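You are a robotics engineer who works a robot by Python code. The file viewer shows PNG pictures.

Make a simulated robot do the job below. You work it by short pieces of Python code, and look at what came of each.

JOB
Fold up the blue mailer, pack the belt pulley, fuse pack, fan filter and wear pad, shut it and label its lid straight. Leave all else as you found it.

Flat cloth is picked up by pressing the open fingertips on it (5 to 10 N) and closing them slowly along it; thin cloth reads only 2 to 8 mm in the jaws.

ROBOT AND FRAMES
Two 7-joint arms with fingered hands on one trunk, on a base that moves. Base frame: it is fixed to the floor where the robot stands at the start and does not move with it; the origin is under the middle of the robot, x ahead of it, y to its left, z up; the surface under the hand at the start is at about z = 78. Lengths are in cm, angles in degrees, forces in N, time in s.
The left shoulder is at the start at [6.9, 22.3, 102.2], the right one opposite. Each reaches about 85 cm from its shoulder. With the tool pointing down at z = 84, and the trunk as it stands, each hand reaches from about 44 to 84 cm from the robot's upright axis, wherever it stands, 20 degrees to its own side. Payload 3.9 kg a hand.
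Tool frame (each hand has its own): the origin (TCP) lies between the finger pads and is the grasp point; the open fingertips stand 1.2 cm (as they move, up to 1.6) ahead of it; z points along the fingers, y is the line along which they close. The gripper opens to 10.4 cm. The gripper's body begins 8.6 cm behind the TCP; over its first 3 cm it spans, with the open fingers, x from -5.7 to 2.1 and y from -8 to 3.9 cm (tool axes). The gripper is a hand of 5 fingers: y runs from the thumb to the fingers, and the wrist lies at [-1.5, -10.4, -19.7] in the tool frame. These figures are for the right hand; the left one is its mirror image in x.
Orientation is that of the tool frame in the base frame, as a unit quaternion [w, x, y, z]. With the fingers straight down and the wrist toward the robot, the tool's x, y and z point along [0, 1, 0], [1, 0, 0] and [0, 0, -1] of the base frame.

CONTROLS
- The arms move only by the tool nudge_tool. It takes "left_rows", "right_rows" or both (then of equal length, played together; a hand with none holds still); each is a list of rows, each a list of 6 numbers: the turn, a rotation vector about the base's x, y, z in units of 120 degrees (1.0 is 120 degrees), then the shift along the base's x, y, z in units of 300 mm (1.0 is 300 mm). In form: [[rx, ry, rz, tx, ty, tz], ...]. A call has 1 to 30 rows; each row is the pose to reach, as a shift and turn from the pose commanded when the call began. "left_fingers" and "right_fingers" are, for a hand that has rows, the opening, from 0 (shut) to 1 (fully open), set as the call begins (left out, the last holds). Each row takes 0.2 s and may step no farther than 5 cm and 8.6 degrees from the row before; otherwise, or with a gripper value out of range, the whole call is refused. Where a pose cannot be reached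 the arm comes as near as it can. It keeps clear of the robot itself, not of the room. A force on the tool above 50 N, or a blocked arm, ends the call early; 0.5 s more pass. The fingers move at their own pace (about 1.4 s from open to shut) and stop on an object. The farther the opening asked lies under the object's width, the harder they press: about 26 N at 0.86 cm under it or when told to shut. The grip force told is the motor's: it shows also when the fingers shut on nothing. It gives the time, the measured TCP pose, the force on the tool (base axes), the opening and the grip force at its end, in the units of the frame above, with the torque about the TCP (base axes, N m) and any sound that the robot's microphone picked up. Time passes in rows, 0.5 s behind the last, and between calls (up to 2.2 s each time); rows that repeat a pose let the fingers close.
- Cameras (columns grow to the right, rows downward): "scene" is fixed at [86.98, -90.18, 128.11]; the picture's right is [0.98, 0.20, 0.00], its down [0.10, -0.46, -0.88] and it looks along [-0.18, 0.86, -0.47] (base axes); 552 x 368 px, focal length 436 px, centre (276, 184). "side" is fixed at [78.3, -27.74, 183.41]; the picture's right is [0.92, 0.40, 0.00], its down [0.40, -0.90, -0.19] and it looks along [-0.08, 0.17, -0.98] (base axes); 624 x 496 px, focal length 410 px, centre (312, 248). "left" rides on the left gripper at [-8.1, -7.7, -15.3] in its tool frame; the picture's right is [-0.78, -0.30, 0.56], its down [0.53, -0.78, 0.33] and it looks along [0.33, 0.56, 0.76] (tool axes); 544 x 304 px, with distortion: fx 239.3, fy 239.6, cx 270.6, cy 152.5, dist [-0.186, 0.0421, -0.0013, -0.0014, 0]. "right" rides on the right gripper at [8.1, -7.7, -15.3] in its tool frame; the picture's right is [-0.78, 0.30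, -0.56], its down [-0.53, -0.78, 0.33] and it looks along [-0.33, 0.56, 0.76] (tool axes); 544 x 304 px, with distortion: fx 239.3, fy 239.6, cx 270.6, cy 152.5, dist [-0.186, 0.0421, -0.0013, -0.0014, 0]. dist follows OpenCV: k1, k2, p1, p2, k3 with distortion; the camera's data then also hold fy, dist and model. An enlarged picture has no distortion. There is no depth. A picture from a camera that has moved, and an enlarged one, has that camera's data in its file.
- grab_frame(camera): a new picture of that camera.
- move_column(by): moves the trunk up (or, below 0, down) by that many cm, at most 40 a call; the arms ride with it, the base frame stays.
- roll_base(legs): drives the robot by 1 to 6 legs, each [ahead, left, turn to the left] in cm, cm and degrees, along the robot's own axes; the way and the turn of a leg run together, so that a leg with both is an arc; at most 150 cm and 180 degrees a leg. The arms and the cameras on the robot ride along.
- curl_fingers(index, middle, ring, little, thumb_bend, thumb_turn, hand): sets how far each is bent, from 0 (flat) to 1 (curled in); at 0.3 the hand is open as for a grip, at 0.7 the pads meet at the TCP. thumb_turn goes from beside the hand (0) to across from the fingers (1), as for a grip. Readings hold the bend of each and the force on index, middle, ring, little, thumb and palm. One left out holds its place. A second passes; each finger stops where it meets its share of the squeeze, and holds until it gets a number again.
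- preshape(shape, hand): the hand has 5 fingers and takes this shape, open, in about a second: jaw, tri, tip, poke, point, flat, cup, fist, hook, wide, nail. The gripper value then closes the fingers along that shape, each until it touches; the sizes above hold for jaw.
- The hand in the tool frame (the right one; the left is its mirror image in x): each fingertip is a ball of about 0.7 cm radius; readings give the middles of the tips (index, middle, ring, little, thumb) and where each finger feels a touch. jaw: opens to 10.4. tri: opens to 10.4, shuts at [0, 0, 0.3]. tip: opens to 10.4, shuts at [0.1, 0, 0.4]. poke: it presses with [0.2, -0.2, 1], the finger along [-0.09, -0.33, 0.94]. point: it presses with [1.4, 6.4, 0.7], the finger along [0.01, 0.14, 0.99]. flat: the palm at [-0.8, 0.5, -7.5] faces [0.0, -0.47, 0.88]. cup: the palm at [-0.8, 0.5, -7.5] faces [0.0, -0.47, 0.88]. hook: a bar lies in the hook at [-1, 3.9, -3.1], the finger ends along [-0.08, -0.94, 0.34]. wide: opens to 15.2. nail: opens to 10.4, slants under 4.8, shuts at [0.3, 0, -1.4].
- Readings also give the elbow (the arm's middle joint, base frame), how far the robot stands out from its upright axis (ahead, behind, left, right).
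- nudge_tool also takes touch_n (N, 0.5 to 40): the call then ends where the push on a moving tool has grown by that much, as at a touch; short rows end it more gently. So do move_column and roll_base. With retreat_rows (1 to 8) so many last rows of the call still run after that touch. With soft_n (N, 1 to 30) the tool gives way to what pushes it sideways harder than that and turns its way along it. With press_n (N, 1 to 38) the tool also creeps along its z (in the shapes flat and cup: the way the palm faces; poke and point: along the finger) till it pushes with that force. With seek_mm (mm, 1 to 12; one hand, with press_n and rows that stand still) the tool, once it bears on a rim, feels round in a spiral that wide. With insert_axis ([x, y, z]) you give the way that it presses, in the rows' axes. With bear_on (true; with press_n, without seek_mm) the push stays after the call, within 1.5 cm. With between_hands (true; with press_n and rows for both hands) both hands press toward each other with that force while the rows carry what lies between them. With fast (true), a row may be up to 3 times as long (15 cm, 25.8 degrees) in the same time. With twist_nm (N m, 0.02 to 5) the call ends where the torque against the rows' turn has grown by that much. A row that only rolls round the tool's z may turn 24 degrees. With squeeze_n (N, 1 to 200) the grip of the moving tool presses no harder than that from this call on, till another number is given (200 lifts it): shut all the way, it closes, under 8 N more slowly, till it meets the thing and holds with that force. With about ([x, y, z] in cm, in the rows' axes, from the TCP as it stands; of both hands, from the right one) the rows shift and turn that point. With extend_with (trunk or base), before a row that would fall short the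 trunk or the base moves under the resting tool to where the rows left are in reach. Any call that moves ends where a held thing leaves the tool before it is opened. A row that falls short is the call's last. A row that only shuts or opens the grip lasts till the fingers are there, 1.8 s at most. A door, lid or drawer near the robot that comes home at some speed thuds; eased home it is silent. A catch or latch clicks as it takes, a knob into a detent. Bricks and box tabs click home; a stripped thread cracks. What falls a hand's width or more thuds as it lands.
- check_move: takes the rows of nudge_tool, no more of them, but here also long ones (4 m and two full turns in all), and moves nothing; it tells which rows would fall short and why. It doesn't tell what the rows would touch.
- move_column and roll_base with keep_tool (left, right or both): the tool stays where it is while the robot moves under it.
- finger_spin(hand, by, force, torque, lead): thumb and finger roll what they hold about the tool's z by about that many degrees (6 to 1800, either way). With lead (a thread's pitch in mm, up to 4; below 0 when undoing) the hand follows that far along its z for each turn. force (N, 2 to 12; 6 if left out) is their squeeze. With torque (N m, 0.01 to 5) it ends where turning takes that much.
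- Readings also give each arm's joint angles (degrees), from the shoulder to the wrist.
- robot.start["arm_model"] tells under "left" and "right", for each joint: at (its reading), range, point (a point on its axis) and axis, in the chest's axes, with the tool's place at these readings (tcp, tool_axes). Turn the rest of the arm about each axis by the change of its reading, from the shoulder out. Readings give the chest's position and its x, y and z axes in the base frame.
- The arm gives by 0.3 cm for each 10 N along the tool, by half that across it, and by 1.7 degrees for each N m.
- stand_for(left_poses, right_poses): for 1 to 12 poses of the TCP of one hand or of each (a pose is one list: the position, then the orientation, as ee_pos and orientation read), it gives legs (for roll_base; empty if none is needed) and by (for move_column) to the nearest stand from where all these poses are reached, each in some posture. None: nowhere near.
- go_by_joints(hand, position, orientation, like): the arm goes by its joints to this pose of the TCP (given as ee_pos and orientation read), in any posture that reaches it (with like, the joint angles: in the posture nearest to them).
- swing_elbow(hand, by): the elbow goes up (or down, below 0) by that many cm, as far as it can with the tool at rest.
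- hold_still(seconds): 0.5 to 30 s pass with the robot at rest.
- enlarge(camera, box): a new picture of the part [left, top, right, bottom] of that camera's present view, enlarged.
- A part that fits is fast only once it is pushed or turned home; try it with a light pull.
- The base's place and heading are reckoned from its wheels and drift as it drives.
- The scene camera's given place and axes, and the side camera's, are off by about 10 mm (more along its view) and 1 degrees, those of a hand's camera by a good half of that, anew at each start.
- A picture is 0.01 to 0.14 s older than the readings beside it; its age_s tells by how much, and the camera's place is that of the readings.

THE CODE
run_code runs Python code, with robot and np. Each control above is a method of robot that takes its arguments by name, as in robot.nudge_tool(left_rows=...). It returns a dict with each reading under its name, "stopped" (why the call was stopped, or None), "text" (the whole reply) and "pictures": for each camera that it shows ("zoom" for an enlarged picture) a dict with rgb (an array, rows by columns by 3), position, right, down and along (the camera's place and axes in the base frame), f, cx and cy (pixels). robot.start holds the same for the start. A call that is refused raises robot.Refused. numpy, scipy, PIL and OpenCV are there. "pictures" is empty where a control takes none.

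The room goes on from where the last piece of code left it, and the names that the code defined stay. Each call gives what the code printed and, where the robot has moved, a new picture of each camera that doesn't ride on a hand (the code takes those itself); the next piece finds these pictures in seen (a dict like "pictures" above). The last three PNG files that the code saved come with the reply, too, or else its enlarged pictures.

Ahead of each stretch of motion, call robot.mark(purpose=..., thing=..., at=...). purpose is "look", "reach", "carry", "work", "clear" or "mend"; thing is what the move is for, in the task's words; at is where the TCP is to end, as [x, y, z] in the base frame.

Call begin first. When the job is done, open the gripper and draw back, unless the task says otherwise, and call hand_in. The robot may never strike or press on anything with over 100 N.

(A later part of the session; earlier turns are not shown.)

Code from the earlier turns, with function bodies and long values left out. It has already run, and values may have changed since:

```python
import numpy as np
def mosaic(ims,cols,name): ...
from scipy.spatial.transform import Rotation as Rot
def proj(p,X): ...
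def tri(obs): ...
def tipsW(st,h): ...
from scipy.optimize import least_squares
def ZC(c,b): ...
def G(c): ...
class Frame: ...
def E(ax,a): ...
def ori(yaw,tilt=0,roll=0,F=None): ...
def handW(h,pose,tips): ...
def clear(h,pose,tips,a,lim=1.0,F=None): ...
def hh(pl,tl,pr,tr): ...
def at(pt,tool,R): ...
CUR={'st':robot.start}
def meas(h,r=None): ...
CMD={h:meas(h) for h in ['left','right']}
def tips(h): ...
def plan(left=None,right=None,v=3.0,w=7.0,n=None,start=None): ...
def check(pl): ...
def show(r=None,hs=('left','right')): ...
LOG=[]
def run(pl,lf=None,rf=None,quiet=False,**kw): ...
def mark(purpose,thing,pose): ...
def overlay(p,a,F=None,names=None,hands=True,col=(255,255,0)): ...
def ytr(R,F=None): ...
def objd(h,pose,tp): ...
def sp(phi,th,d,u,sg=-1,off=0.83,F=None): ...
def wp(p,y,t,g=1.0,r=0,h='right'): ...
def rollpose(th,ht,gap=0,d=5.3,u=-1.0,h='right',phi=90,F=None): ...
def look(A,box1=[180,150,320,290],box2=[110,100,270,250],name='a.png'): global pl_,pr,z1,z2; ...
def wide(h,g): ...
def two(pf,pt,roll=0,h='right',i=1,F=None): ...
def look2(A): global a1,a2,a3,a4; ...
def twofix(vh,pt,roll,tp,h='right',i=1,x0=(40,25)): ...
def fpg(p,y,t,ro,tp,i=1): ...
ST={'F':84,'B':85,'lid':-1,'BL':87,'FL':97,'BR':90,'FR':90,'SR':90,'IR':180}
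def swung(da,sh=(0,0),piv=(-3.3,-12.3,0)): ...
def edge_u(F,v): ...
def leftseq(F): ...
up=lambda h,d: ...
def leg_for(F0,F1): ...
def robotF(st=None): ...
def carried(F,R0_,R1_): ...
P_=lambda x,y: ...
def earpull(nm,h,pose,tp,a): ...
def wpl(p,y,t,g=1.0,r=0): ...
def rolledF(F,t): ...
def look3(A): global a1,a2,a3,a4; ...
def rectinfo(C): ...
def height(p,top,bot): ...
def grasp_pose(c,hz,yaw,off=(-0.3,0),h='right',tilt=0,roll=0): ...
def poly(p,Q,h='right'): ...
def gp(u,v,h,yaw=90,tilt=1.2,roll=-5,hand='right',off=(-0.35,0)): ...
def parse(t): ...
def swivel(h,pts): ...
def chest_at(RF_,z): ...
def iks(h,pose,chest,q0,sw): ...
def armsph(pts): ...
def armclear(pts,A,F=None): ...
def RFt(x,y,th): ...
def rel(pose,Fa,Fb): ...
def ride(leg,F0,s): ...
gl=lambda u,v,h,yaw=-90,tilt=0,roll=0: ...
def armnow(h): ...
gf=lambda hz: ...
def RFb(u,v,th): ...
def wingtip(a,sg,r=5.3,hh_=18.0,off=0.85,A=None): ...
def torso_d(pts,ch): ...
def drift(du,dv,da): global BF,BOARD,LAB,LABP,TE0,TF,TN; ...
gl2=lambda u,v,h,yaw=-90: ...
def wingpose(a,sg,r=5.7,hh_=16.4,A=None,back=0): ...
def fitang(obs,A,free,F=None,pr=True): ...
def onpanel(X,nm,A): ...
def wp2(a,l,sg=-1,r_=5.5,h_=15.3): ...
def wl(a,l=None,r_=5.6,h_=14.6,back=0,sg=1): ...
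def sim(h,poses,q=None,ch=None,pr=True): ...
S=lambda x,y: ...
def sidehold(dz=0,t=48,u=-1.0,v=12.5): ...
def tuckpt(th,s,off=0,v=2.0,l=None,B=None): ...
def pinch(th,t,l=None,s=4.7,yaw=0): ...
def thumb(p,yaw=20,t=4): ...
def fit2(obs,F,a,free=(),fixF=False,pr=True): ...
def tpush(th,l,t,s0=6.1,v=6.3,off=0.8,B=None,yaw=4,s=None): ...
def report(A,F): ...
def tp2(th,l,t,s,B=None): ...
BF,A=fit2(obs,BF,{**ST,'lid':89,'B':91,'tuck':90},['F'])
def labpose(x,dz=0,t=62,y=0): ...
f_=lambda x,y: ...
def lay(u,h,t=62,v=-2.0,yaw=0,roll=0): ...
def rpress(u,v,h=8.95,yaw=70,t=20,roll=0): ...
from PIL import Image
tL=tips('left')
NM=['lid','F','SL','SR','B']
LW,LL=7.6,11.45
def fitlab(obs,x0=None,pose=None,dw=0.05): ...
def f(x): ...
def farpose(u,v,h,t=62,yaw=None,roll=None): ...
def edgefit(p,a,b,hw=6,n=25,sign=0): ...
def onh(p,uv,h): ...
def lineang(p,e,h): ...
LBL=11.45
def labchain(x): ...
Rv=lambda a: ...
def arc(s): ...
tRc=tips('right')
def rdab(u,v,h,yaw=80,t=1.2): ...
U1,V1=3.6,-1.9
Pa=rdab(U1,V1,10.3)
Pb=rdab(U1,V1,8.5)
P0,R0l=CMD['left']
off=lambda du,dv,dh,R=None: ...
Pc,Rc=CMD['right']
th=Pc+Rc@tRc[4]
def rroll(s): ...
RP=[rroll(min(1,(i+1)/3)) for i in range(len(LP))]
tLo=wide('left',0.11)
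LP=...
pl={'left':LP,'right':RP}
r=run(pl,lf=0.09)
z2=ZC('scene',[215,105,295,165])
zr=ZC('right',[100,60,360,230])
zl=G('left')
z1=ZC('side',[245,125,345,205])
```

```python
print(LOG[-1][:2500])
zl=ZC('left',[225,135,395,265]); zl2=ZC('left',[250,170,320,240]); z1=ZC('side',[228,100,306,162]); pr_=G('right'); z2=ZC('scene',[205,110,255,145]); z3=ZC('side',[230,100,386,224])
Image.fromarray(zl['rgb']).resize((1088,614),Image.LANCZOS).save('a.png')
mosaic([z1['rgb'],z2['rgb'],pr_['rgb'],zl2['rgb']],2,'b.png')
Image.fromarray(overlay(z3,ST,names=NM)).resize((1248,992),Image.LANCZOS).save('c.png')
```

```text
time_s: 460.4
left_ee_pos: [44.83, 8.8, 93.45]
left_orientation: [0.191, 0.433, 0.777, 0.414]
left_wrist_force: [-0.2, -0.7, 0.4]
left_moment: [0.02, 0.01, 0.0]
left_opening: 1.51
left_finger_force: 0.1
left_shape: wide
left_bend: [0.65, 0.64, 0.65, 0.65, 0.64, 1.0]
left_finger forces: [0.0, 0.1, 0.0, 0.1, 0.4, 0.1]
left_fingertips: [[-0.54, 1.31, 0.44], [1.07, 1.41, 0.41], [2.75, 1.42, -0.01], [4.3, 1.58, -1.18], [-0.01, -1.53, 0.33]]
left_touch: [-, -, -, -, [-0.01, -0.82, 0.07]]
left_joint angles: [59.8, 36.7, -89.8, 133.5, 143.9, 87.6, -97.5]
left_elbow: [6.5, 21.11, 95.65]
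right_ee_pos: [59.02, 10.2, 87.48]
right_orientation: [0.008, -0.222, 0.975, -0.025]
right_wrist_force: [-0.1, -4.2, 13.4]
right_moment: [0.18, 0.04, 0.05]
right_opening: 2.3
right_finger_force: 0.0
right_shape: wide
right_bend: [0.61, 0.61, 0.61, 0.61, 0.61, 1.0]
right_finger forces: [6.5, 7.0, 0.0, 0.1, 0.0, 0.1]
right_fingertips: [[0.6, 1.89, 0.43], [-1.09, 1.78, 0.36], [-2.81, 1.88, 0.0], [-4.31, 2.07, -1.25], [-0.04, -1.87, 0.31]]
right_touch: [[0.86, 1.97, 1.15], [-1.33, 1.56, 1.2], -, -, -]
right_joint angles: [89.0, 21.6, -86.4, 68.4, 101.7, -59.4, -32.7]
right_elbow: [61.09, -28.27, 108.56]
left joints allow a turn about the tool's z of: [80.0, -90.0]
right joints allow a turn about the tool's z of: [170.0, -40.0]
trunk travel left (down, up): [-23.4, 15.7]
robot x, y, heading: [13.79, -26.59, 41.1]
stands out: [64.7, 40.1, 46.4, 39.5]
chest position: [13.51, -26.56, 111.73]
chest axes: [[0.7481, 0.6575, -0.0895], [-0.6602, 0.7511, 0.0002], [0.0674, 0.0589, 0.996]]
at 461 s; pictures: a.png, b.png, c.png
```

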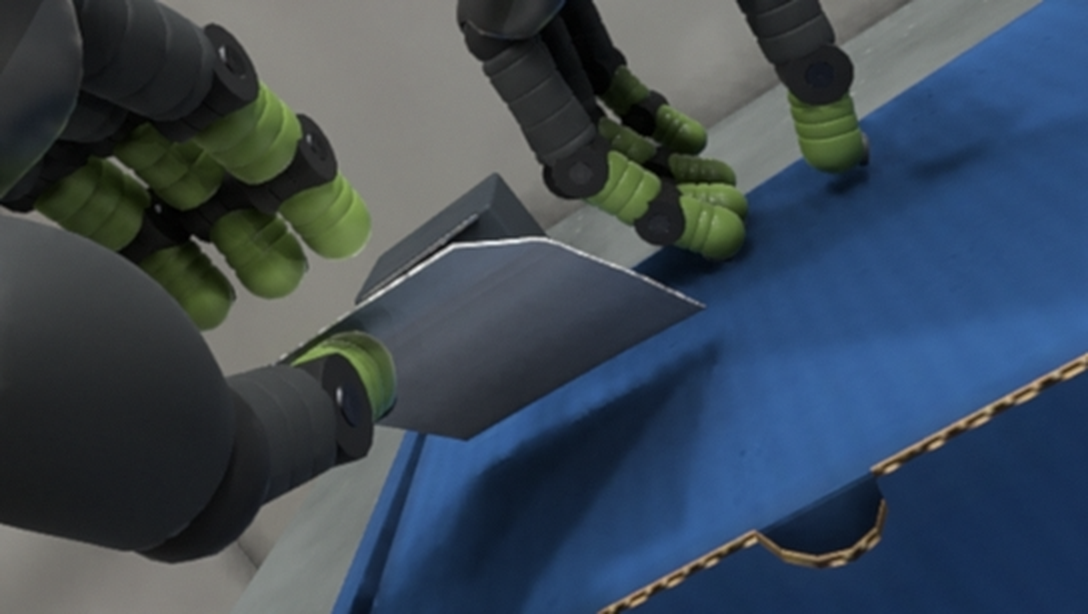

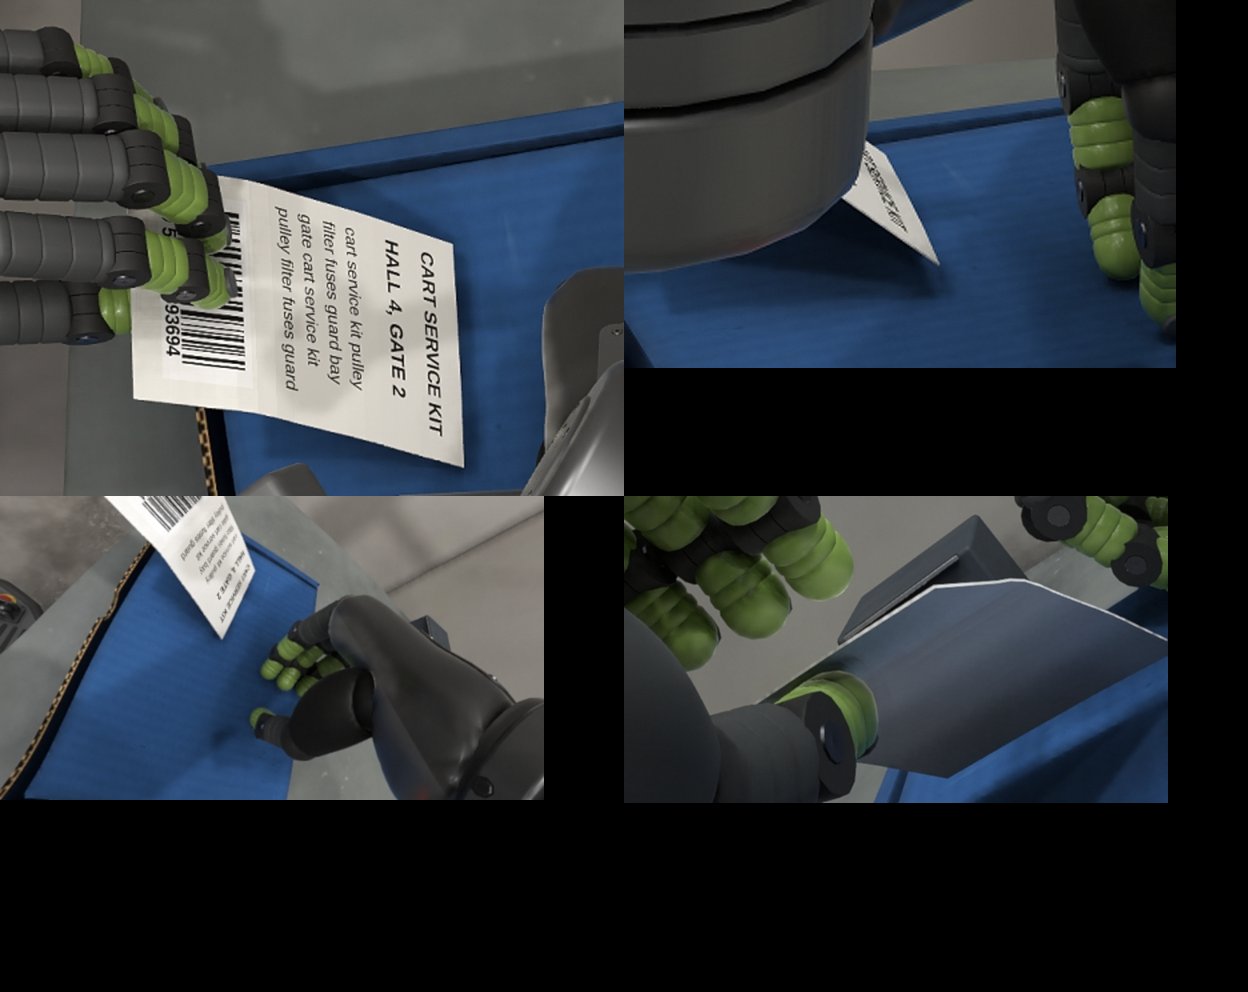

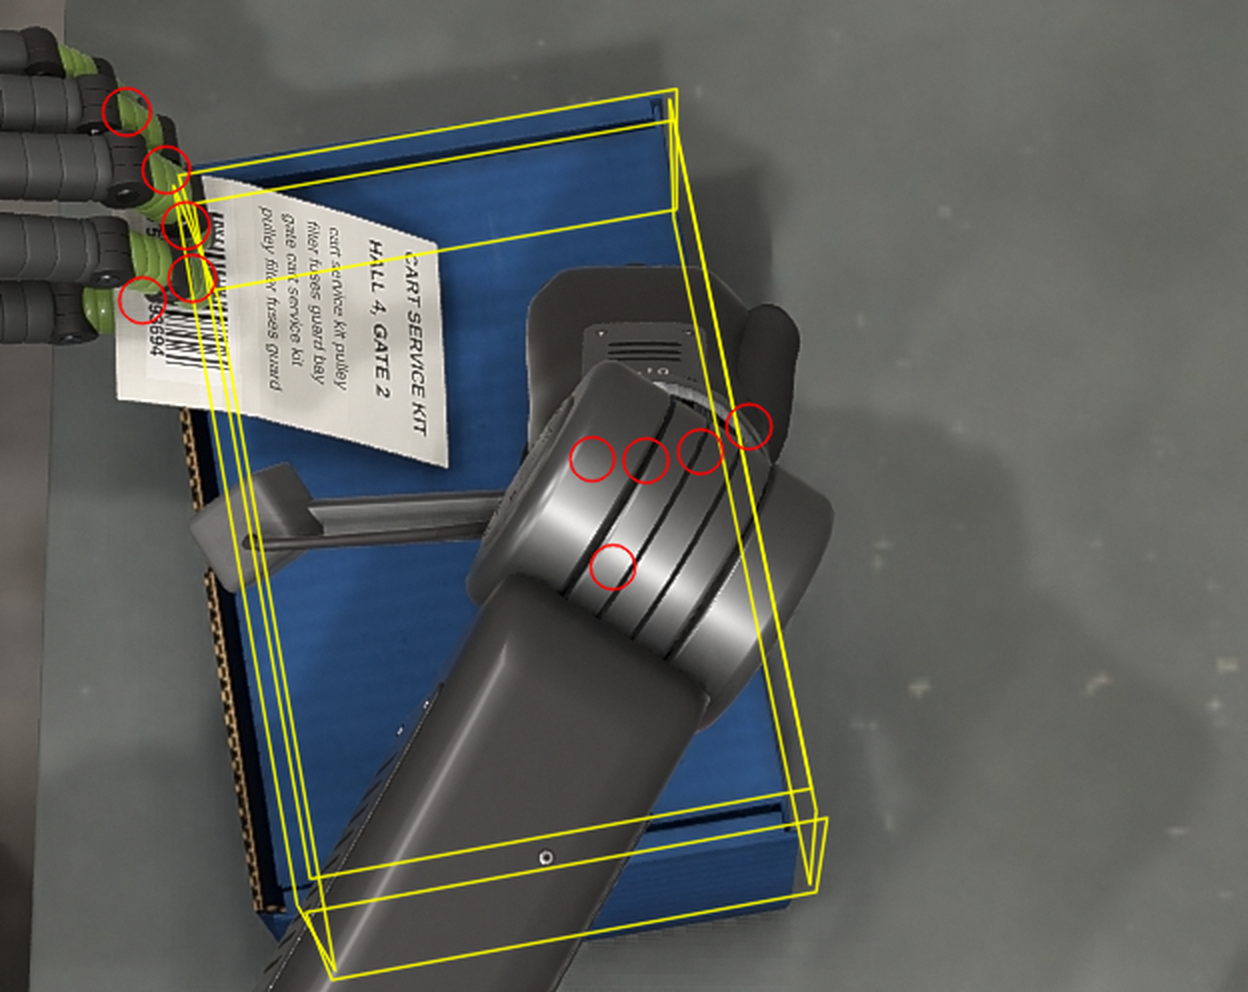

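```python
def labchain(x):
    R=Rot.from_rotvec(x[3:6]).as_matrix(); p=np.array(x[:3],float); wv=R@[1,0,0]; pts=[p.copy()]; a=0
    Ls=[x[8],(LBL-x[8])/2,(LBL-x[8])/2]
    for k in range(3):
        if k: a+=x[5+k]
        p=p+R@np.array([0,-np.sin(np.radians(a)),np.cos(np.radians(a))])*Ls[k]; pts.append(p.copy())
    pts=np.array(pts); return pts-wv*LW/2, pts+wv*LW/2
def fitlab(obs,x0,pose=None,d0=(0.31,-0.40),dw=0.5):
    P,R=pose or meas('left'); x0=np.array(x0,float)
    def f(x):
        Rt,Lf=labchain(x); r=[]
        for p,uv,sd,k,fixed in obs:
            X=P+R@(Rt if sd=='R' else Lf)[k]+(np.r_[x[9:11],0] if fixed else 0)
            r+=list((proj(p,X)-uv)*((X-p['position'])@p['along'])/p['f'])
        return np.r_[r,(x[6:8]-x0[6:8])*0.003,(x[8]-3.82)*0.1,(x[9:11]-d0)*dw]
    s=least_squares(f,x0,loss='soft_l1',f_scale=0.1); print('x',s.x.round(2).tolist(),'res',np.abs(s.fun[:2*len(obs)]).reshape(-1,2).max(1).round(2)); return s.x
np.set_printoptions(suppress=True)
o=[(zl,(226.5,122),'R',0,0),(zl,(272.5,119),'R',1,0),(zl,(353,153),'R',3,0),(zl,(233.5,220),'L',3,0),
   (z1,(133,398),'R',0,1),(z1,(464,467),'R',3,1),(z1,(453,243),'L',3,1),(z1,(268,414),'R',1,1),(z2,(315,266),'R',3,1),(z2,(263,152),'L',3,1),(pr_,(222,143),'R',3,0),(pr_,(255,73),'L',3,0)]
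XL=fitlab(o,[0.3,-0.8,-1.2,-0.2,0,0,15,5,3.82,0.31,-0.4]); Rt,Lf=labchain(XL); P,R=meas('left'); dd=np.r_[XL[9:],0]
print(Rt.round(2)); print(Lf.round(2)); print([BF.l(P+R@p+dd).round(2).tolist() for p in Rt]); print([BF.l(P+R@p+dd).round(2).tolist() for p in Lf])
# box
eb=edgefit(z3,(329,58),(338,122),hw=4); eb2=edgefit(z3,(379,345),(390,398),hw=4)
print('lid back',lineang(z3,(eb[0],eb2[1]),8.1))
print('lid left edge',lineang(z3,edgefit(z3,(170,91),(326,63),hw=2.5),8.15)); print('lid right edge',lineang(z3,edgefit(z3,(327,414),(390,402),hw=2.5),8.15))
```

```text
x [0.49, -0.9, -1.08, -0.23, -0.1, -0.0, 14.68, 6.21, 4.07, 0.35, -0.21] res [0.06 0.05 0.04 0.02 0.03 0.01 0.02 0.02 0.06 0.05 0.05 0.08]
[[-3.29 -0.94 -1.46]
 [-3.69 -0.01  2.48]
 [-4.06 -0.1   6.15]
 [-4.42 -0.6   9.79]]
[[ 4.27 -0.87 -0.71]
 [ 3.87  0.06  3.23]
 [ 3.5  -0.04  6.91]
 [ 3.14 -0.54 10.55]]
[[-10.63, 1.71, 15.34], [-6.91, 1.26, 13.77], [-4.0, 0.92, 11.52], [-1.35, 0.62, 8.98]]
[[-9.69, 9.25, 15.42], [-5.97, 8.8, 13.84], [-3.06, 8.46, 11.6], [-0.4, 8.16, 9.05]]
lid back (array([ 7.54, 11.74]), array([  7.04, -11.65]), np.float64(-1.23))
lid left edge (array([-3.09, 11.39]), array([ 7.19, 11.37]), np.float64(-0.15))
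lid right edge (array([  2.88, -11.98]), array([  6.87, -11.89]), np.float64(1.24))
at 461 s; pictures: none, as the robot has not moved
```

```python
o_=BF.w([-0.71,-0.2,0]); BF_old=BF; BF=Frame(o_[0],o_[1],BF.a-1.23); print(BF.o,BF.a)
keys=('time_s','left_ee_pos','left_wrist_force','left_moment','left_opening','left_finger_force','left_finger forces','left_fingertips','left_touch','heard','stopped','left_mean force')
for t_ in LOG[-12:]:
    print(' | '.join(l for l in t_.split('\n') if l.split(':')[0] in keys or l.split(':')[0] not in robot.start and not l.startswith('right') and 'joints allow' not in l)[:700]); print()
```

```text
[54.72381068  9.13863869 78.        ] 34.51806187657067
time_s: 429.9 | left_ee_pos: [46.02, 19.9, 85.64] | left_wrist_force: [-0.1, -0.5, 16.9] | left_still pressing with: 17 | left_moment: [-0.17, -0.21, -0.02] | left_opening: 1.47 | left_finger_force: 0.0 | left_finger forces: [8.1, 9.1, 0.1, 0.0, 0.0, 0.0] | left_fingertips: [[-0.59, 1.5, 0.35], [1.12, 1.49, 0.36], [2.85, 1.48, -0.05], [4.31, 1.67, -1.18], [0.04, -1.57, 0.33]] | left_touch: [[-0.64, 1.04, 0.73], [1.2, 1.08, 0.76], -, -, -]

time_s: 431.5 | left_ee_pos: [46.01, 19.92, 85.65] | left_wrist_force: [-0.6, 0.2, 17.3] | left_mean force: [0.05, 0.42, 16.57] | left_still pressing with: 17 | left_moment: [-0.15, -0.17, -0.05] | left_opening: 1.37 | left_finger_force: 0.0 | left_finger forces: [8.4, 8.8, 0.0, 0.1, 0.1, 0.0] | left_fingertips: [[-0.59, 1.5, 0.35], [1.12, 1.49, 0.36], [2.85, 1.48, -0.05], [4.31, 1.67, -1.18], [0.04, -1.57, 0.33]] | left_touch: [[-0.65, 1.12, 0.73], [1.06, 1.12, 0.78], -, -, -]

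time_s: 437.5 | left_ee_pos: [72.1, 46.75, 85.91] | left_wrist_force: [0.6, 0.5, 0.6] | left_moment: [0.0, 0.0, 0.03] | left_opening: 3.55 | left_finger_force: 0.1 | left_finger forces: [0.0, 0.1, 0.0, 0.0, 0.0, 0.0] | left_fingertips: [[-0.69, 2.39, 0.33], [1.07, 2.54, 0.44], [2.83, 2.64, -0.04], [4.17, 2.74, -1.28], [0.05, -2.58, 0.32]]

time_s: 438.8 | left_ee_pos: [74.19, 48.12, 85.89] | left_wrist_force: [-0.4, 0.9, -0.3] | left_moment: [-0.02, -0.01, 0.03] | left_opening: 3.55 | left_finger_force: 0.0 | left_finger forces: [0.0, 0.0, 0.0, 0.0, 0.0, 0.0] | left_fingertips: [[-0.69, 2.39, 0.33], [1.07, 2.54, 0.44], [2.83, 2.64, -0.04], [4.17, 2.74, -1.28], [0.05, -2.58, 0.32]]

time_s: 441.0 | left_ee_pos: [73.93, 48.13, 85.89] | left_wrist_force: [0.5, -0.9, 2.7] | left_mean force: [-0.2, -0.19, 0.95] | left_moment: [0.1, 0.01, 0.02] | left_opening: 0.0 | left_finger_force: 6.5 | left_finger forces: [2.4, 5.4, 2.3, 0.0, 5.7, 0.0] | left_fingertips: [[-0.68, 0.71, 0.37], [1.1, 0.76, 0.54], [2.73, 0.57, 0.1], [4.25, 0.29, -1.19], [-0.03, -0.61, 0.26]] | left_touch: [[-0.58, 0.15, 0.58], [1.06, 0.2, 0.71], [2.67, 0.06, 0.18], -, [-0.05, -0.16, -0.26]]

time_s: 442.7 | left_ee_pos: [74.58, 48.46, 88.27] | left_wrist_force: [0.2, -1.1, -0.1] | left_moment: [0.01, -0.04, -0.01] | left_opening: 0.0 | left_finger_force: 7.2 | left_finger forces: [3.3, 2.5, 0.0, 0.1, 6.6, 0.0] | left_fingertips: [[-0.46, 0.69, 0.42], [1.0, 0.47, 0.35], [2.64, 0.3, 0.06], [4.25, 0.29, -1.19], [-0.05, -0.59, 0.16]] | left_touch: [[-0.6, 0.25, 0.24], [1.07, 0.0, 0.39], -, -, [-0.1, -0.07, 0.29]]

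time_s: 444.9 | left_ee_pos: [74.52, 48.61, 94.24] | left_wrist_force: [0.5, -0.2, 0.7] | left_moment: [-0.01, 0.02, 0.0] | left_opening: 0.0 | left_finger_force: 7.0 | left_finger forces: [3.7, 2.1, 0.0, 0.0, 6.4, 0.0] | left_fingertips: [[-0.59, 0.71, 0.46], [1.22, 0.58, 0.5], [2.64, 0.3, 0.06], [4.25, 0.29, -1.19], [0.05, -0.52, 0.33]] | left_touch: [[-0.64, 0.11, 0.38], [1.05, -0.02, 0.46], -, -, [-0.08, 0.06, 0.41]]

time_s: 447.1 | left_ee_pos: [60.46, 41.59, 94.3] | left_wrist_force: [0.6, 0.4, -0.6] | left_moment: [0.01, 0.01, -0.02] | left_opening: 0.0 | left_finger_force: 7.2 | left_finger forces: [3.8, 2.7, 0.0, 0.0, 6.7, 0.1] | left_fingertips: [[-0.57, 0.71, 0.3], [1.16, 0.46, 0.49], [2.64, 0.3, 0.06], [4.25, 0.29, -1.19], [0.05, -0.52, 0.33]] | left_touch: [[-0.7, 0.18, 0.26], [1.09, -0.05, 0.32], -, -, [-0.03, -0.02, 0.45]]

time_s: 450.5 | left_ee_pos: [55.5, 7.08, 94.92] | left_wrist_force: [0.1, 1.4, 0.2] | left_moment: [0.01, -0.01, -0.01] | left_opening: 0.0 | left_finger_force: 6.9 | left_finger forces: [4.3, 2.6, 0.0, 0.0, 6.8, 0.1] | left_fingertips: [[-0.51, 0.56, 0.32], [1.16, 0.46, 0.49], [2.64, 0.3, 0.06], [4.25, 0.29, -1.19], [0.05, -0.52, 0.33]] | left_touch: [[-0.58, 0.1, 0.23], [1.08, 0.02, 0.4], -, -, [0.08, 0.0, 0.36]]

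time_s: 453.4 | left_ee_pos: [53.36, 6.04, 88.55] | left_wrist_force: [0.2, -0.1, -0.4] | left_moment: [0.01, 0.02, -0.02] | left_opening: 0.0 | left_finger_force: 7.1 | left_finger forces: [4.2, 2.5, 0.0, 0.1, 6.9, 0.1] | left_fingertips: [[-0.51, 0.56, 0.32], [1.16, 0.46, 0.49], [2.64, 0.3, 0.06], [4.25, 0.29, -1.19], [0.05, -0.52, 0.33]] | left_touch: [[-0.58, 0.09, 0.26], [1.06, 0.02, 0.41], -, -, [0.16, 0.09, 0.21]]

time_s: 456.7 | left_ee_pos: [53.33, 6.07, 88.6] | left_wrist_force: [-0.6, 0.2, 0.3] | left_mean force: [0.15, 0.17, -0.29] | left_moment: [-0.03, -0.04, -0.01] | left_opening: 0.0 | left_finger_force: 7.0 | left_finger forces: [3.8, 2.6, 0.0, 0.0, 6.8, 0.0] | left_fingertips: [[-0.59, 0.56, 0.26], [1.16, 0.46, 0.49], [2.64, 0.3, 0.06], [4.25, 0.29, -1.19], [0.05, -0.52, 0.33]] | left_touch: [[-0.6, 0.13, 0.29], [1.13, 0.01, 0.44], -, -, [0.1, -0.01, 0.37]]

time_s: 460.4 | left_ee_pos: [44.83, 8.8, 93.45] | left_wrist_force: [-0.2, -0.7, 0.4] | left_moment: [0.02, 0.01, 0.0] | left_opening: 1.51 | left_finger_force: 0.1 | left_finger forces: [0.0, 0.1, 0.0, 0.1, 0.4, 0.1] | left_fingertips: [[-0.54, 1.31, 0.44], [1.07, 1.41, 0.41], [2.75, 1.42, -0.01], [4.3, 1.58, -1.18], [-0.01, -1.53, 0.33]] | left_touch: [-, -, -, -, [-0.01, -0.82, 0.07]]
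at 461 s; pictures: none, as the robot has not moved
```

```python
wv=(Lf[0]-Rt[0])/LW; FE=(Rt[3]+Lf[3])/2; DD=BF.R.T@np.r_[0.33,-0.3,0]; print('offset',DD.round(2))
s=least_squares(lambda x:BF.R.T@ori(x[0],52,x[1])@wv-[0,1,0],[0,0]); YW,RL=s.x; print('yaw,roll',s.x, 'now',ytr(meas('left')[1]))
R0=ori(YW,52,RL)
H=at(BF.w(np.array([5.8,-2.0,9.6])-DD),FE,R0); print('hover',BF.l(H[0]).round(2),[BF.l(H[0]+R0@p).round(2).tolist() for p in (Rt+Lf)/2])
Pl,Rl=CMD['left']; tLo=tips('left')
m1=(Pl+(H[0]-Pl)*0.3+[0,0,0.9],Rot.from_rotvec(Rot.from_matrix(R0@Rl.T).as_rotvec()*0.3).as_matrix()@Rl)
LPm=plan(left=[m1,H],n=13)['left']; LP=[CMD['left']]*3+LPm
Pr,Rr=meas('right')
RW=(BF.w([3.6,-17.5,13.5]),ori(72,0,0))
RP=[(CMD['right'][0]+[0,0,0.7],CMD['right'][1]),(Pr+[0,0,0.9],CMD['right'][1])]; RP+=plan(right=[(Pr+BF.R@[0.2,-3,3.0],ori(79,-3,0)),RW],start={'right':RP[-1]},n=10)['right']; RP+=[RP[-1]]*(len(LP)-len(RP))
for a,b in list(zip(LP,RP))[::2]+[(LP[-1],RP[-1])]:
    Pq,rq,Nq=handW('right',b,tRc); LB=np.array([a[0]+a[1]@(Rt[k]*(1-w)+Lf[k]*w) for k in range(4) for w in np.linspace(0,1,5)])
    print(BF.l(a[0]).round(1),'far',BF.l(a[0]+a[1]@FE).round(1),'R',BF.l(b[0]).round(1),'lab-right',round((np.linalg.norm(Pq[:,None]-LB[None],axis=-1).min(1)-rq).min(),1),hh(a,tLo,b,tRc))
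pl={'left':LP,'right':RP}; check(pl)
```

```text
offset [ 0.1  -0.43  0.  ]
yaw,roll [4.80034055 3.14756111] now [-1.  54.2  3.5]
hover [-1.96 -1.94 16.33] [[-3.41, -1.57, 16.31], [0.28, -1.57, 14.6], [3.13, -1.57, 12.25], [5.7, -1.57, 9.6]]
[-8.2  5.4 15.4] far [-0.4  5.   8.9] R [ 4.2 -1.6  9.3] lab-right 4.0 (9.6, 'index3', 'palm')
[-8.2  5.4 15.4] far [-0.4  5.   8.9] R [ 4.2 -2.1 10.8] lab-right 4.4 (9.9, 'index3', 'index1')
[-7.6  4.6 16. ] far [0.3 4.3 9.5] R [ 4.4 -5.3 12.6] lab-right 5.6 (10.6, 'index3', 'index1')
[-6.5  3.4 16.5] far [ 1.3  3.2 10. ] R [ 4.3 -8.8 13.1] lab-right 6.7 (11.1, 'index3', 'index1')
[-5.5  2.2 16.6] far [ 2.3  2.1 10. ] R [  4.1 -12.6  13.4] lab-right 8.7 (12.2, 'index3', 'index1')
[-4.4  0.9 16.5] far [3.4 1.  9.9] R [  3.7 -16.8  13.5] lab-right 11.0 (13.9, 'index3', 'index1')
[-3.3 -0.4 16.5] far [ 4.4 -0.2  9.8] R [  3.6 -17.5  13.5] lab-right 10.2 (12.8, 'index3', 'index1')
[-2.2 -1.7 16.4] far [ 5.5 -1.4  9.6] R [  3.6 -17.5  13.5] lab-right 8.9 (11.2, 'index2', 'index1')
[-2.  -1.9 16.3] far [ 5.7 -1.6  9.6] R [  3.6 -17.5  13.5] lab-right 8.7 (10.9, 'index2', 'index1')
check: every row is in reach
left fingertips at the last pose, as now bent (base frame): [[55.6, 6.6, 95.1], [54.6, 7.9, 95.2], [53.3, 8.9, 95.5], [51.7, 9.6, 96.5], [53.6, 6.0, 93.0]]
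right fingertips at the last pose, as now bent (base frame): [[66.5, -1.7, 91.2], [68.1, -1.3, 91.2], [69.7, -0.7, 91.6], [71.1, -0.1, 92.8], [68.1, -5.2, 91.2]]
at 461 s; pictures: scene, side
```

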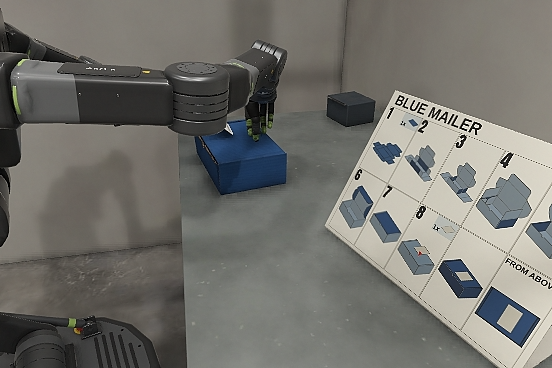

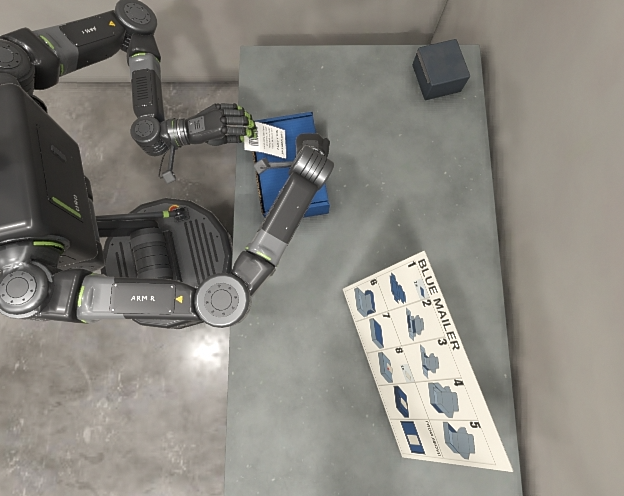

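```python
mark('mend','label',H)
r=run(pl)
z1=ZC('side',[242,125,342,205]); z2=ZC('scene',[212,105,292,165]); pr_=G('right'); zl=ZC('left',[225,135,395,265])
mosaic([z1['rgb'],z2['rgb'],pr_['rgb'],zl['rgb']],2,'a.png')
```

```text
>> left_touch: [-, -, -, -, [0.09, -0.72, 0.2]] | left joints allow a turn about the tool's z of: [30.0, -70.0] | right joints allow a turn about the tool's z of: [210.0, -90.0]
t 465.4 stopped: None {}
  left tcp(box) [-2.01 -2.04 16.37] err [-0.05 -0.1   0.04] 0.2 F(box) [-0.8  0.6 -0.2] ff [0.1, 0.0, 0.0, 0.0, 0.4, 0.0] open 1.11 q [61, 17, -82, 116, 149, 92, -104]
  right tcp(box) [  3.56 -17.65  13.48] err [-0.04 -0.15 -0.02] 0.3 F(box) [0.6 0.5 0. ] ff [0.0, 0.0, 0.0, 0.0, 0.1, 0.0] open 2.39 q [90, 48, -82, 85, 105, -61, -32]
at 466 s; pictures: scene, side, a.png
```

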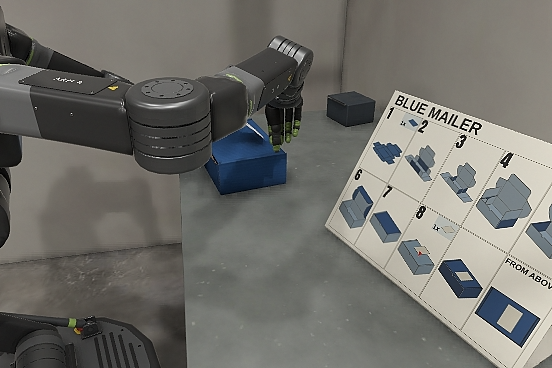

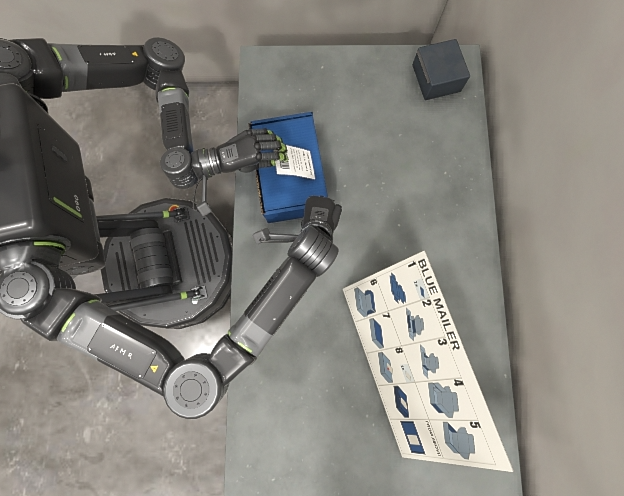

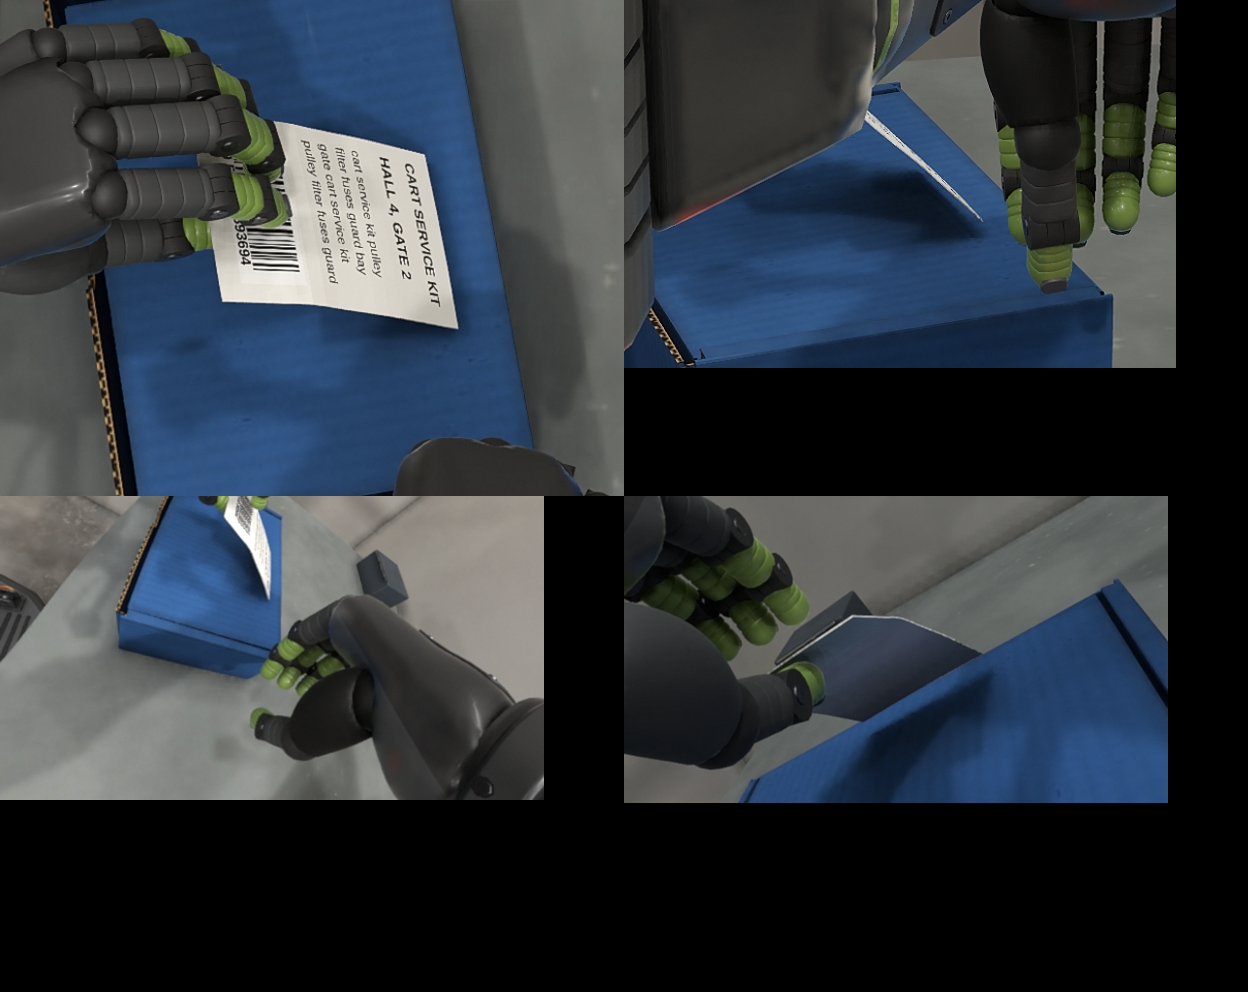

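```python
print('lid back',lineang(z1,edgefit(z1,(453,2),(531,430)),8.1))
e=edgefit(z1,(425,154),(458,328)); print('label far',lineang(z1,e,9.6))
o=[(zl,(229,120),'R',0,0),(zl,(275,120),'R',1,0),(z1,(222,301),'R',0,1),(z1,e[1],'R',3,1),(z1,e[0],'L',3,1),(z1,(326,307),'R',1,1),(z2,(359,221),'R',3,1),(zl,(356,155),'R',3,0),(pr_,(268,104),'R',3,0),(pr_,(270,56),'L',3,0)]
XL=fitlab(o,XL,dw=0.2); Rt,Lf=labchain(XL); P,R=meas('left'); dd=np.r_[XL[9:],0]; DD=BF.R.T@dd; print('DD',DD.round(2))
print([BF.l(P+R@p+dd).round(2).tolist() for p in Rt]); print([BF.l(P+R@p+dd).round(2).tolist() for p in Lf])
print('tri FR',BF.l(tri([(z1,e[1]),(z2,(359,221))])[0]).round(2))
tLo=tips('left'); print(tLo.round(2).tolist())
```

```text
lid back (array([7.94, 9.  ]), array([ 7.99, -9.96]), np.float64(0.16))
label far (array([5.69, 1.8 ]), array([ 5.81, -5.77]), np.float64(0.95))
x [0.54, -1.01, -0.83, -0.2, -0.1, -0.02, 17.83, 1.71, 4.18, 0.34, -0.16] res [0.05 0.24 0.08 0.16 0.22 0.18 0.23 0.28 0.43 0.18]
DD [ 0.19 -0.32  0.  ]
[[-3.1, -5.71, 16.18], [0.63, -5.71, 14.3], [3.22, -5.72, 11.75], [5.73, -5.75, 9.12]]
[[-3.17, 1.89, 16.05], [0.56, 1.89, 14.17], [3.15, 1.87, 11.62], [5.66, 1.85, 8.99]]
tri FR [ 5.74 -5.42  8.81]
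[[-0.54, 1.31, 0.44], [1.07, 1.41, 0.41], [2.75, 1.42, -0.01], [4.3, 1.58, -1.18], [0.13, -1.34, 0.2]]
at 466 s; pictures: none, as the robot has not moved
```

```python
za=ZC('scene',[243,118,283,150]); zb=ZC('right',[215,30,315,120]); zc=ZC('left',[265,170,345,240]); zd=ZC('side',[285,140,335,185])
mosaic([za['rgb'],zb['rgb'],zc['rgb'],zd['rgb']],2,'a.png')
```

```text
at 466 s; pictures: a.png
```

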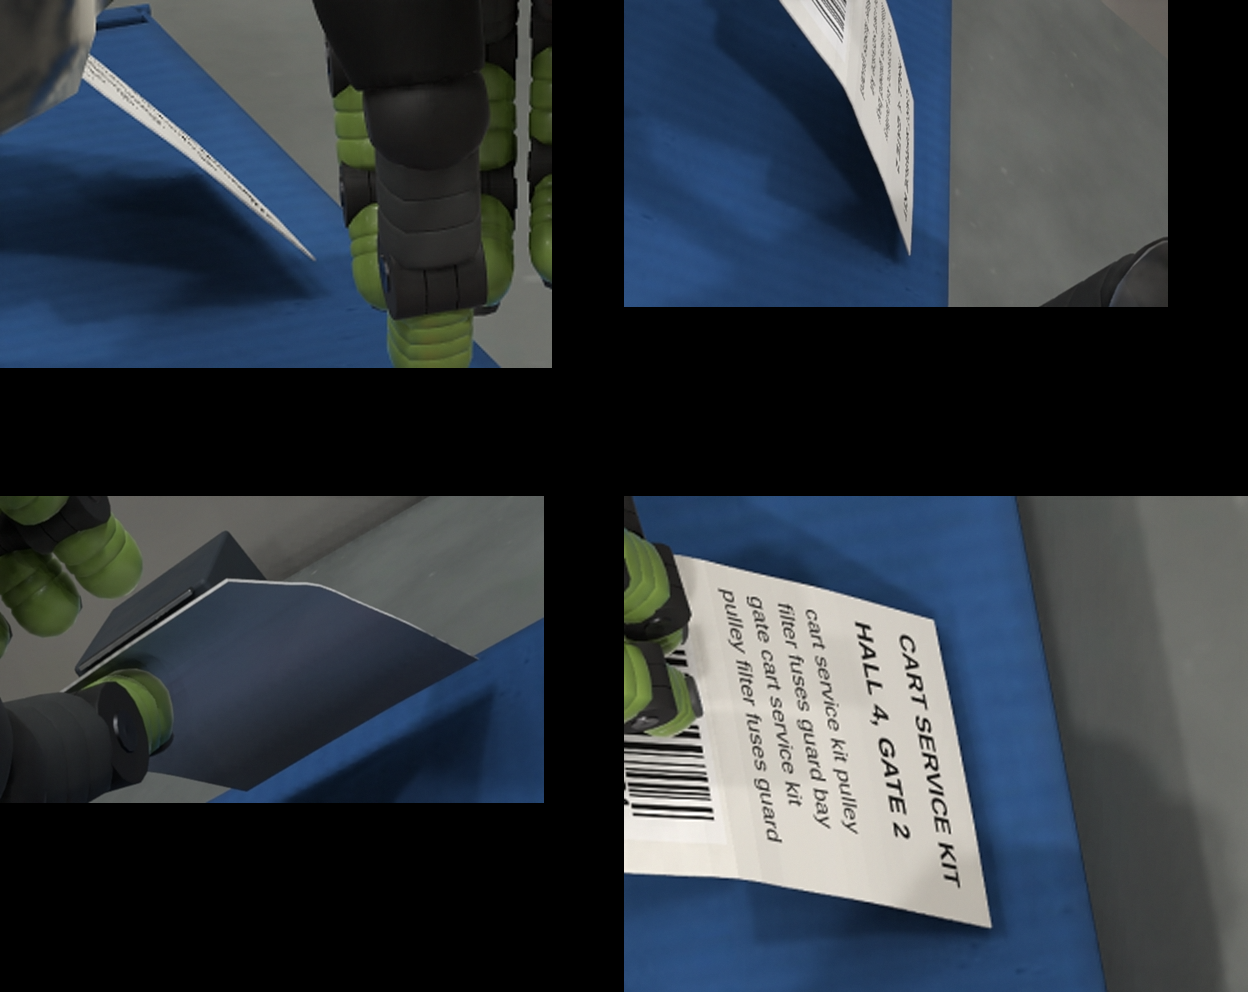

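```python
o=[(zc,(227,84),'R',0,0),(zc,(478,164),'R',3,0),(zc,(247,295),'L',3,0),(z1,(222,301),'R',0,1),(zd,(367,432),'R',3,1),(zd,(310,123),'L',3,1),(za,(316,262),'R',3,1),(zb,(286,256),'R',3,0),(zb,(290,100),'L',3,0)]
print('tri',BF.l(tri([(zd,(367,432)),(za,(316,262))])[0]).round(2),BF.l(tri([(zc,(478,164)),(zb,(286,256))])[0]).round(2),BF.l(tri([(zc,(247,295)),(zb,(290,100))])[0]).round(2))
XL=fitlab(o,XL,dw=0.2); Rt,Lf=labchain(XL); P,R=meas('left'); dd=np.r_[XL[9:],0]; DD=BF.R.T@dd; print('DD',DD.round(2))
print([BF.l(P+R@p+dd).round(2).tolist() for p in Rt]); print([BF.l(P+R@p+dd).round(2).tolist() for p in Lf])
print(Rt.round(2)); print(Lf.round(2))
```

```text
tri [ 5.64 -5.9   9.1 ] [ 5.87 -5.36  8.81] [5.68 2.29 8.79]
x [0.59, -0.93, -0.74, -0.15, -0.1, -0.02, 14.64, 0.1, 3.82, 0.27, -0.37] res [0.01 0.16 0.17 0.01 0.03 0.03 0.04 0.39 0.24]
DD [ 0.01 -0.46  0.  ]
[[-3.17, -5.78, 16.2], [0.16, -5.79, 14.33], [2.91, -5.82, 11.68], [5.65, -5.84, 9.03]]
[[-3.23, 1.82, 16.05], [0.1, 1.81, 14.18], [2.84, 1.78, 11.54], [5.59, 1.75, 8.88]]
[[-3.19 -0.87 -1.13]
 [-3.57 -0.29  2.62]
 [-3.97 -0.68  6.39]
 [-4.37 -1.07 10.17]]
[[ 4.37 -0.99 -0.35]
 [ 3.99 -0.41  3.41]
 [ 3.59 -0.8   7.18]
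 [ 3.19 -1.19 10.96]]
at 466 s; pictures: none, as the robot has not moved
```

```python
FE=(Rt[3]+Lf[3])/2; CT=np.array([0.09,-0.75,0.2]); Pm,Rm=meas('left'); dP=CMD['left'][0]-Pm
Rv=lambda a:BF.R@E('y',a)@BF.R.T
R0=BF.R@E('z',-0.3)@E('x',0.8)@BF.R.T@CMD['left'][1]
Tp=at(BF.w(np.array([5.75,-2.0,8.25])-DD),FE,R0); c0=BF.l(Tp[0]+R0@CT); uf=5.75-DD[0]
a0=np.degrees(np.arctan2(c0[2]-8.25,uf-c0[0])); r0=np.hypot(c0[2]-8.25,uf-c0[0]); print(c0.round(2),a0,r0)
a1=np.degrees(np.arcsin(2.3/r0))
def arc(s):
    a=np.radians(a0+(a1-a0)*s); rr=r0+0.04*np.sin(np.pi*s)-0.03*s
    return at(BF.w([uf-rr*np.cos(a),c0[1],8.25+rr*np.sin(a)]),CT,Rv(3*s)@R0)
LP=[(CMD['left'][0]+(Tp[0]-CMD['left'][0])*0.4,R0),Tp]+[arc(s) for s in (0.1,0.22,0.36,0.5,0.64,0.77,0.88,0.96,1.0)]
p=LP[-1]; print(BF.l(p[0]).round(2),ytr(p[1]),'contact',BF.l(p[0]+p[1]@CT).round(2),'thumb',BF.l(p[0]+p[1]@tLo[4]).round(2),min((v[1],v[0],k) for k,v in clear('left',p,tLo,ST,lim=12).items()))
sim('left',[LP[5],p,(p[0]+BF.R@[-3.5,0,0],p[1])])
print([hh(p,tLo,rdab(u,-1.9,8.9,yaw=80,t=-1.5),tRc) for u in (3.7,2.5,1.0)])
pl={'left':LP}
```

```text
[-2.2  -1.95 14.95] 40.19870262140849 10.38472453519647
[-4.01 -2.06 11.23] [ 4.3 49.1  4.2] contact [-4.36 -1.95 10.54] thumb [-4.75 -1.9  10.1 ] (1.06, 'thumb2', 'lid')
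    [-3.2 -2.1 13.6] [58, 17, -85, 116, 148, 92, -103] e 0.0 sw 63 d 37 torso 14
    [-4.  -2.1 11.2] [56, 18, -86, 115, 146, 92, -101] e 0.0 sw 63 d 37 torso 14
    [-7.5 -2.1 11.2] [54, 18, -88, 120, 143, 97, -103] e 0.0 sw 61 d 35 torso 10
[(4.6, 'index3', 'thumb2'), (3.5, 'index3', 'thumb2'), (2.2, 'ring2', 'index1')]
at 466 s; pictures: none, as the robot has not moved
```

```python
mark('mend','label',LP[-1])
r=run(pl)
z1=ZC('side',[242,125,342,205]); z2=ZC('scene',[212,105,292,165]); zr=ZC('right',[160,15,300,125]); zl=ZC('left',[225,135,395,265])
mosaic([z1['rgb'],z2['rgb'],zr['rgb'],zl['rgb']],2,'a.png')
```

```text
>> left_touch: [-, -, -, -, [0.01, -0.79, 0.1]] | left joints allow a turn about the tool's z of: [30.0, -70.0]
t 468.5 stopped: None {}
  left tcp(box) [-3.95 -2.26 11.27] err [ 0.06 -0.2   0.04] 0.2 F(box) [0.1 0.  0.5] ff [0.1, 0.1, 0.0, 0.0, 0.5, 0.0] open 1.42 q [56, 17, -86, 115, 146, 92, -102]
at 468 s; pictures: scene, side, a.png
```

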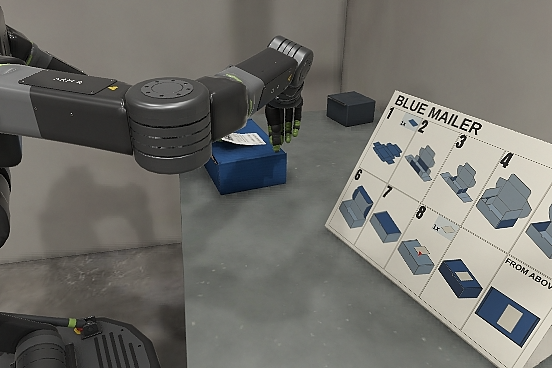

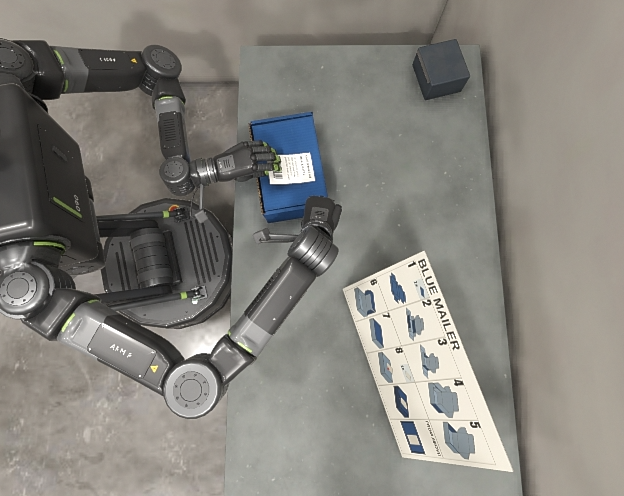

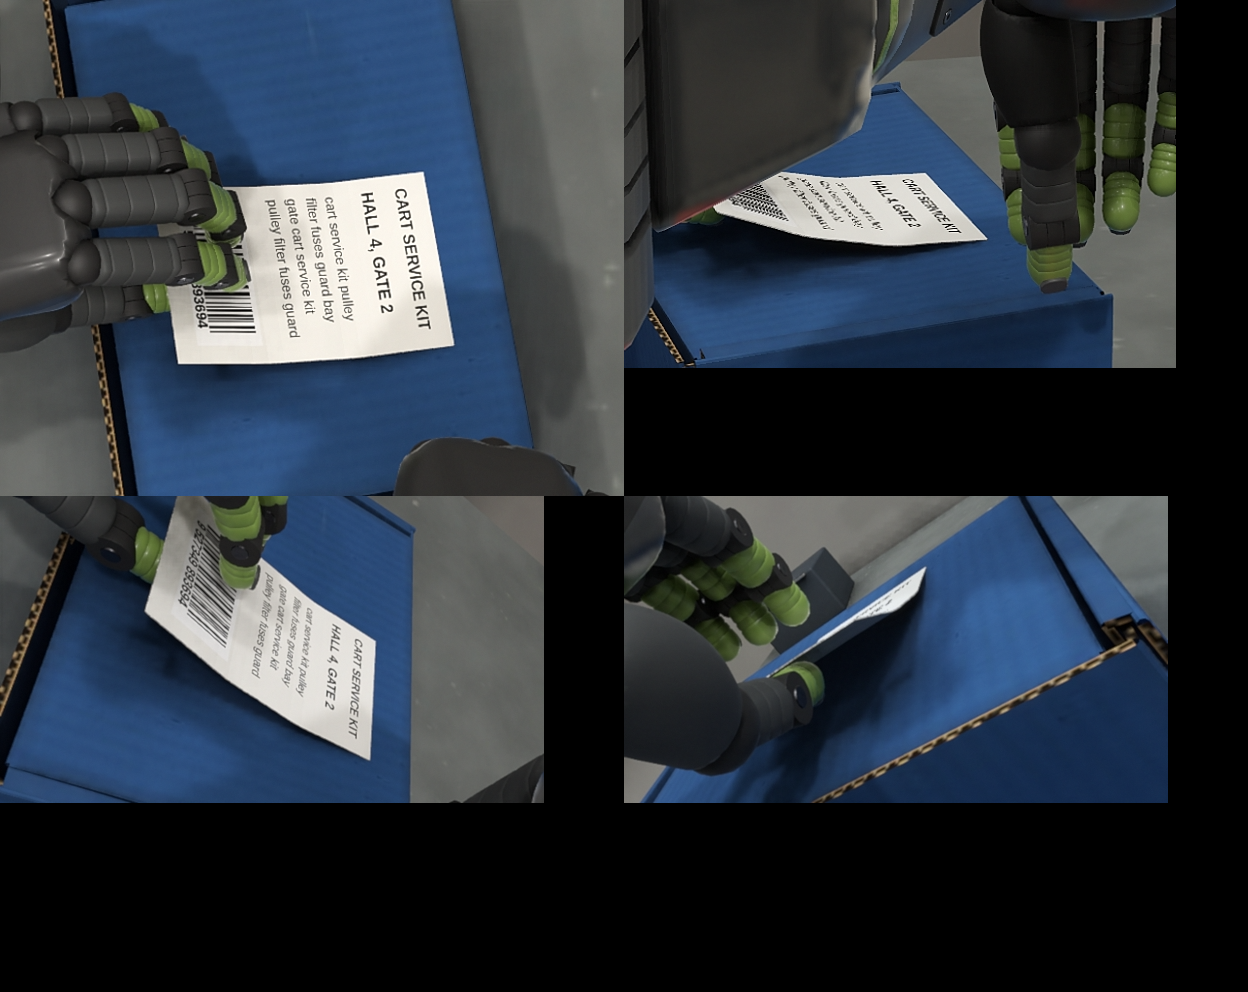

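```python
print('lid back',lineang(z1,edgefit(z1,(453,2),(531,430)),8.1))
print('label far',lineang(z1,edgefit(z1,(423,172),(454,345)),8.25))
print('label right',lineang(z1,edgefit(z1,(370,357),(454,345)),8.3))
print('label left',lineang(z1,edgefit(z1,(335,182),(423,172)),8.3))
print('tri FR',BF.l(tri([(z1,(454,345)),(z2,(363,239))])[0]).round(2),'FL',BF.l(tri([(z1,(423,172)),(z2,(302,173))])[0]).round(2),'NR',BF.l(tri([(z1,(178,363)),(z2,(97,217))])[0]).round(2))
```

```text
lid back (array([7.94, 9.  ]), array([ 7.99, -9.96]), np.float64(0.17))
label far (array([5.58, 1.65]), array([ 5.6 , -5.95]), np.float64(0.15))
label right (array([ 2.16, -5.86]), array([ 5.59, -5.97]), np.float64(-1.74))
label left (array([1.94, 1.8 ]), array([5.57, 1.67]), np.float64(-2.17))
tri FR [ 5.58 -5.95  8.28] FL [5.58 1.63 8.29] NR [-5.32 -5.9  10.84]
at 468 s; pictures: none, as the robot has not moved
```

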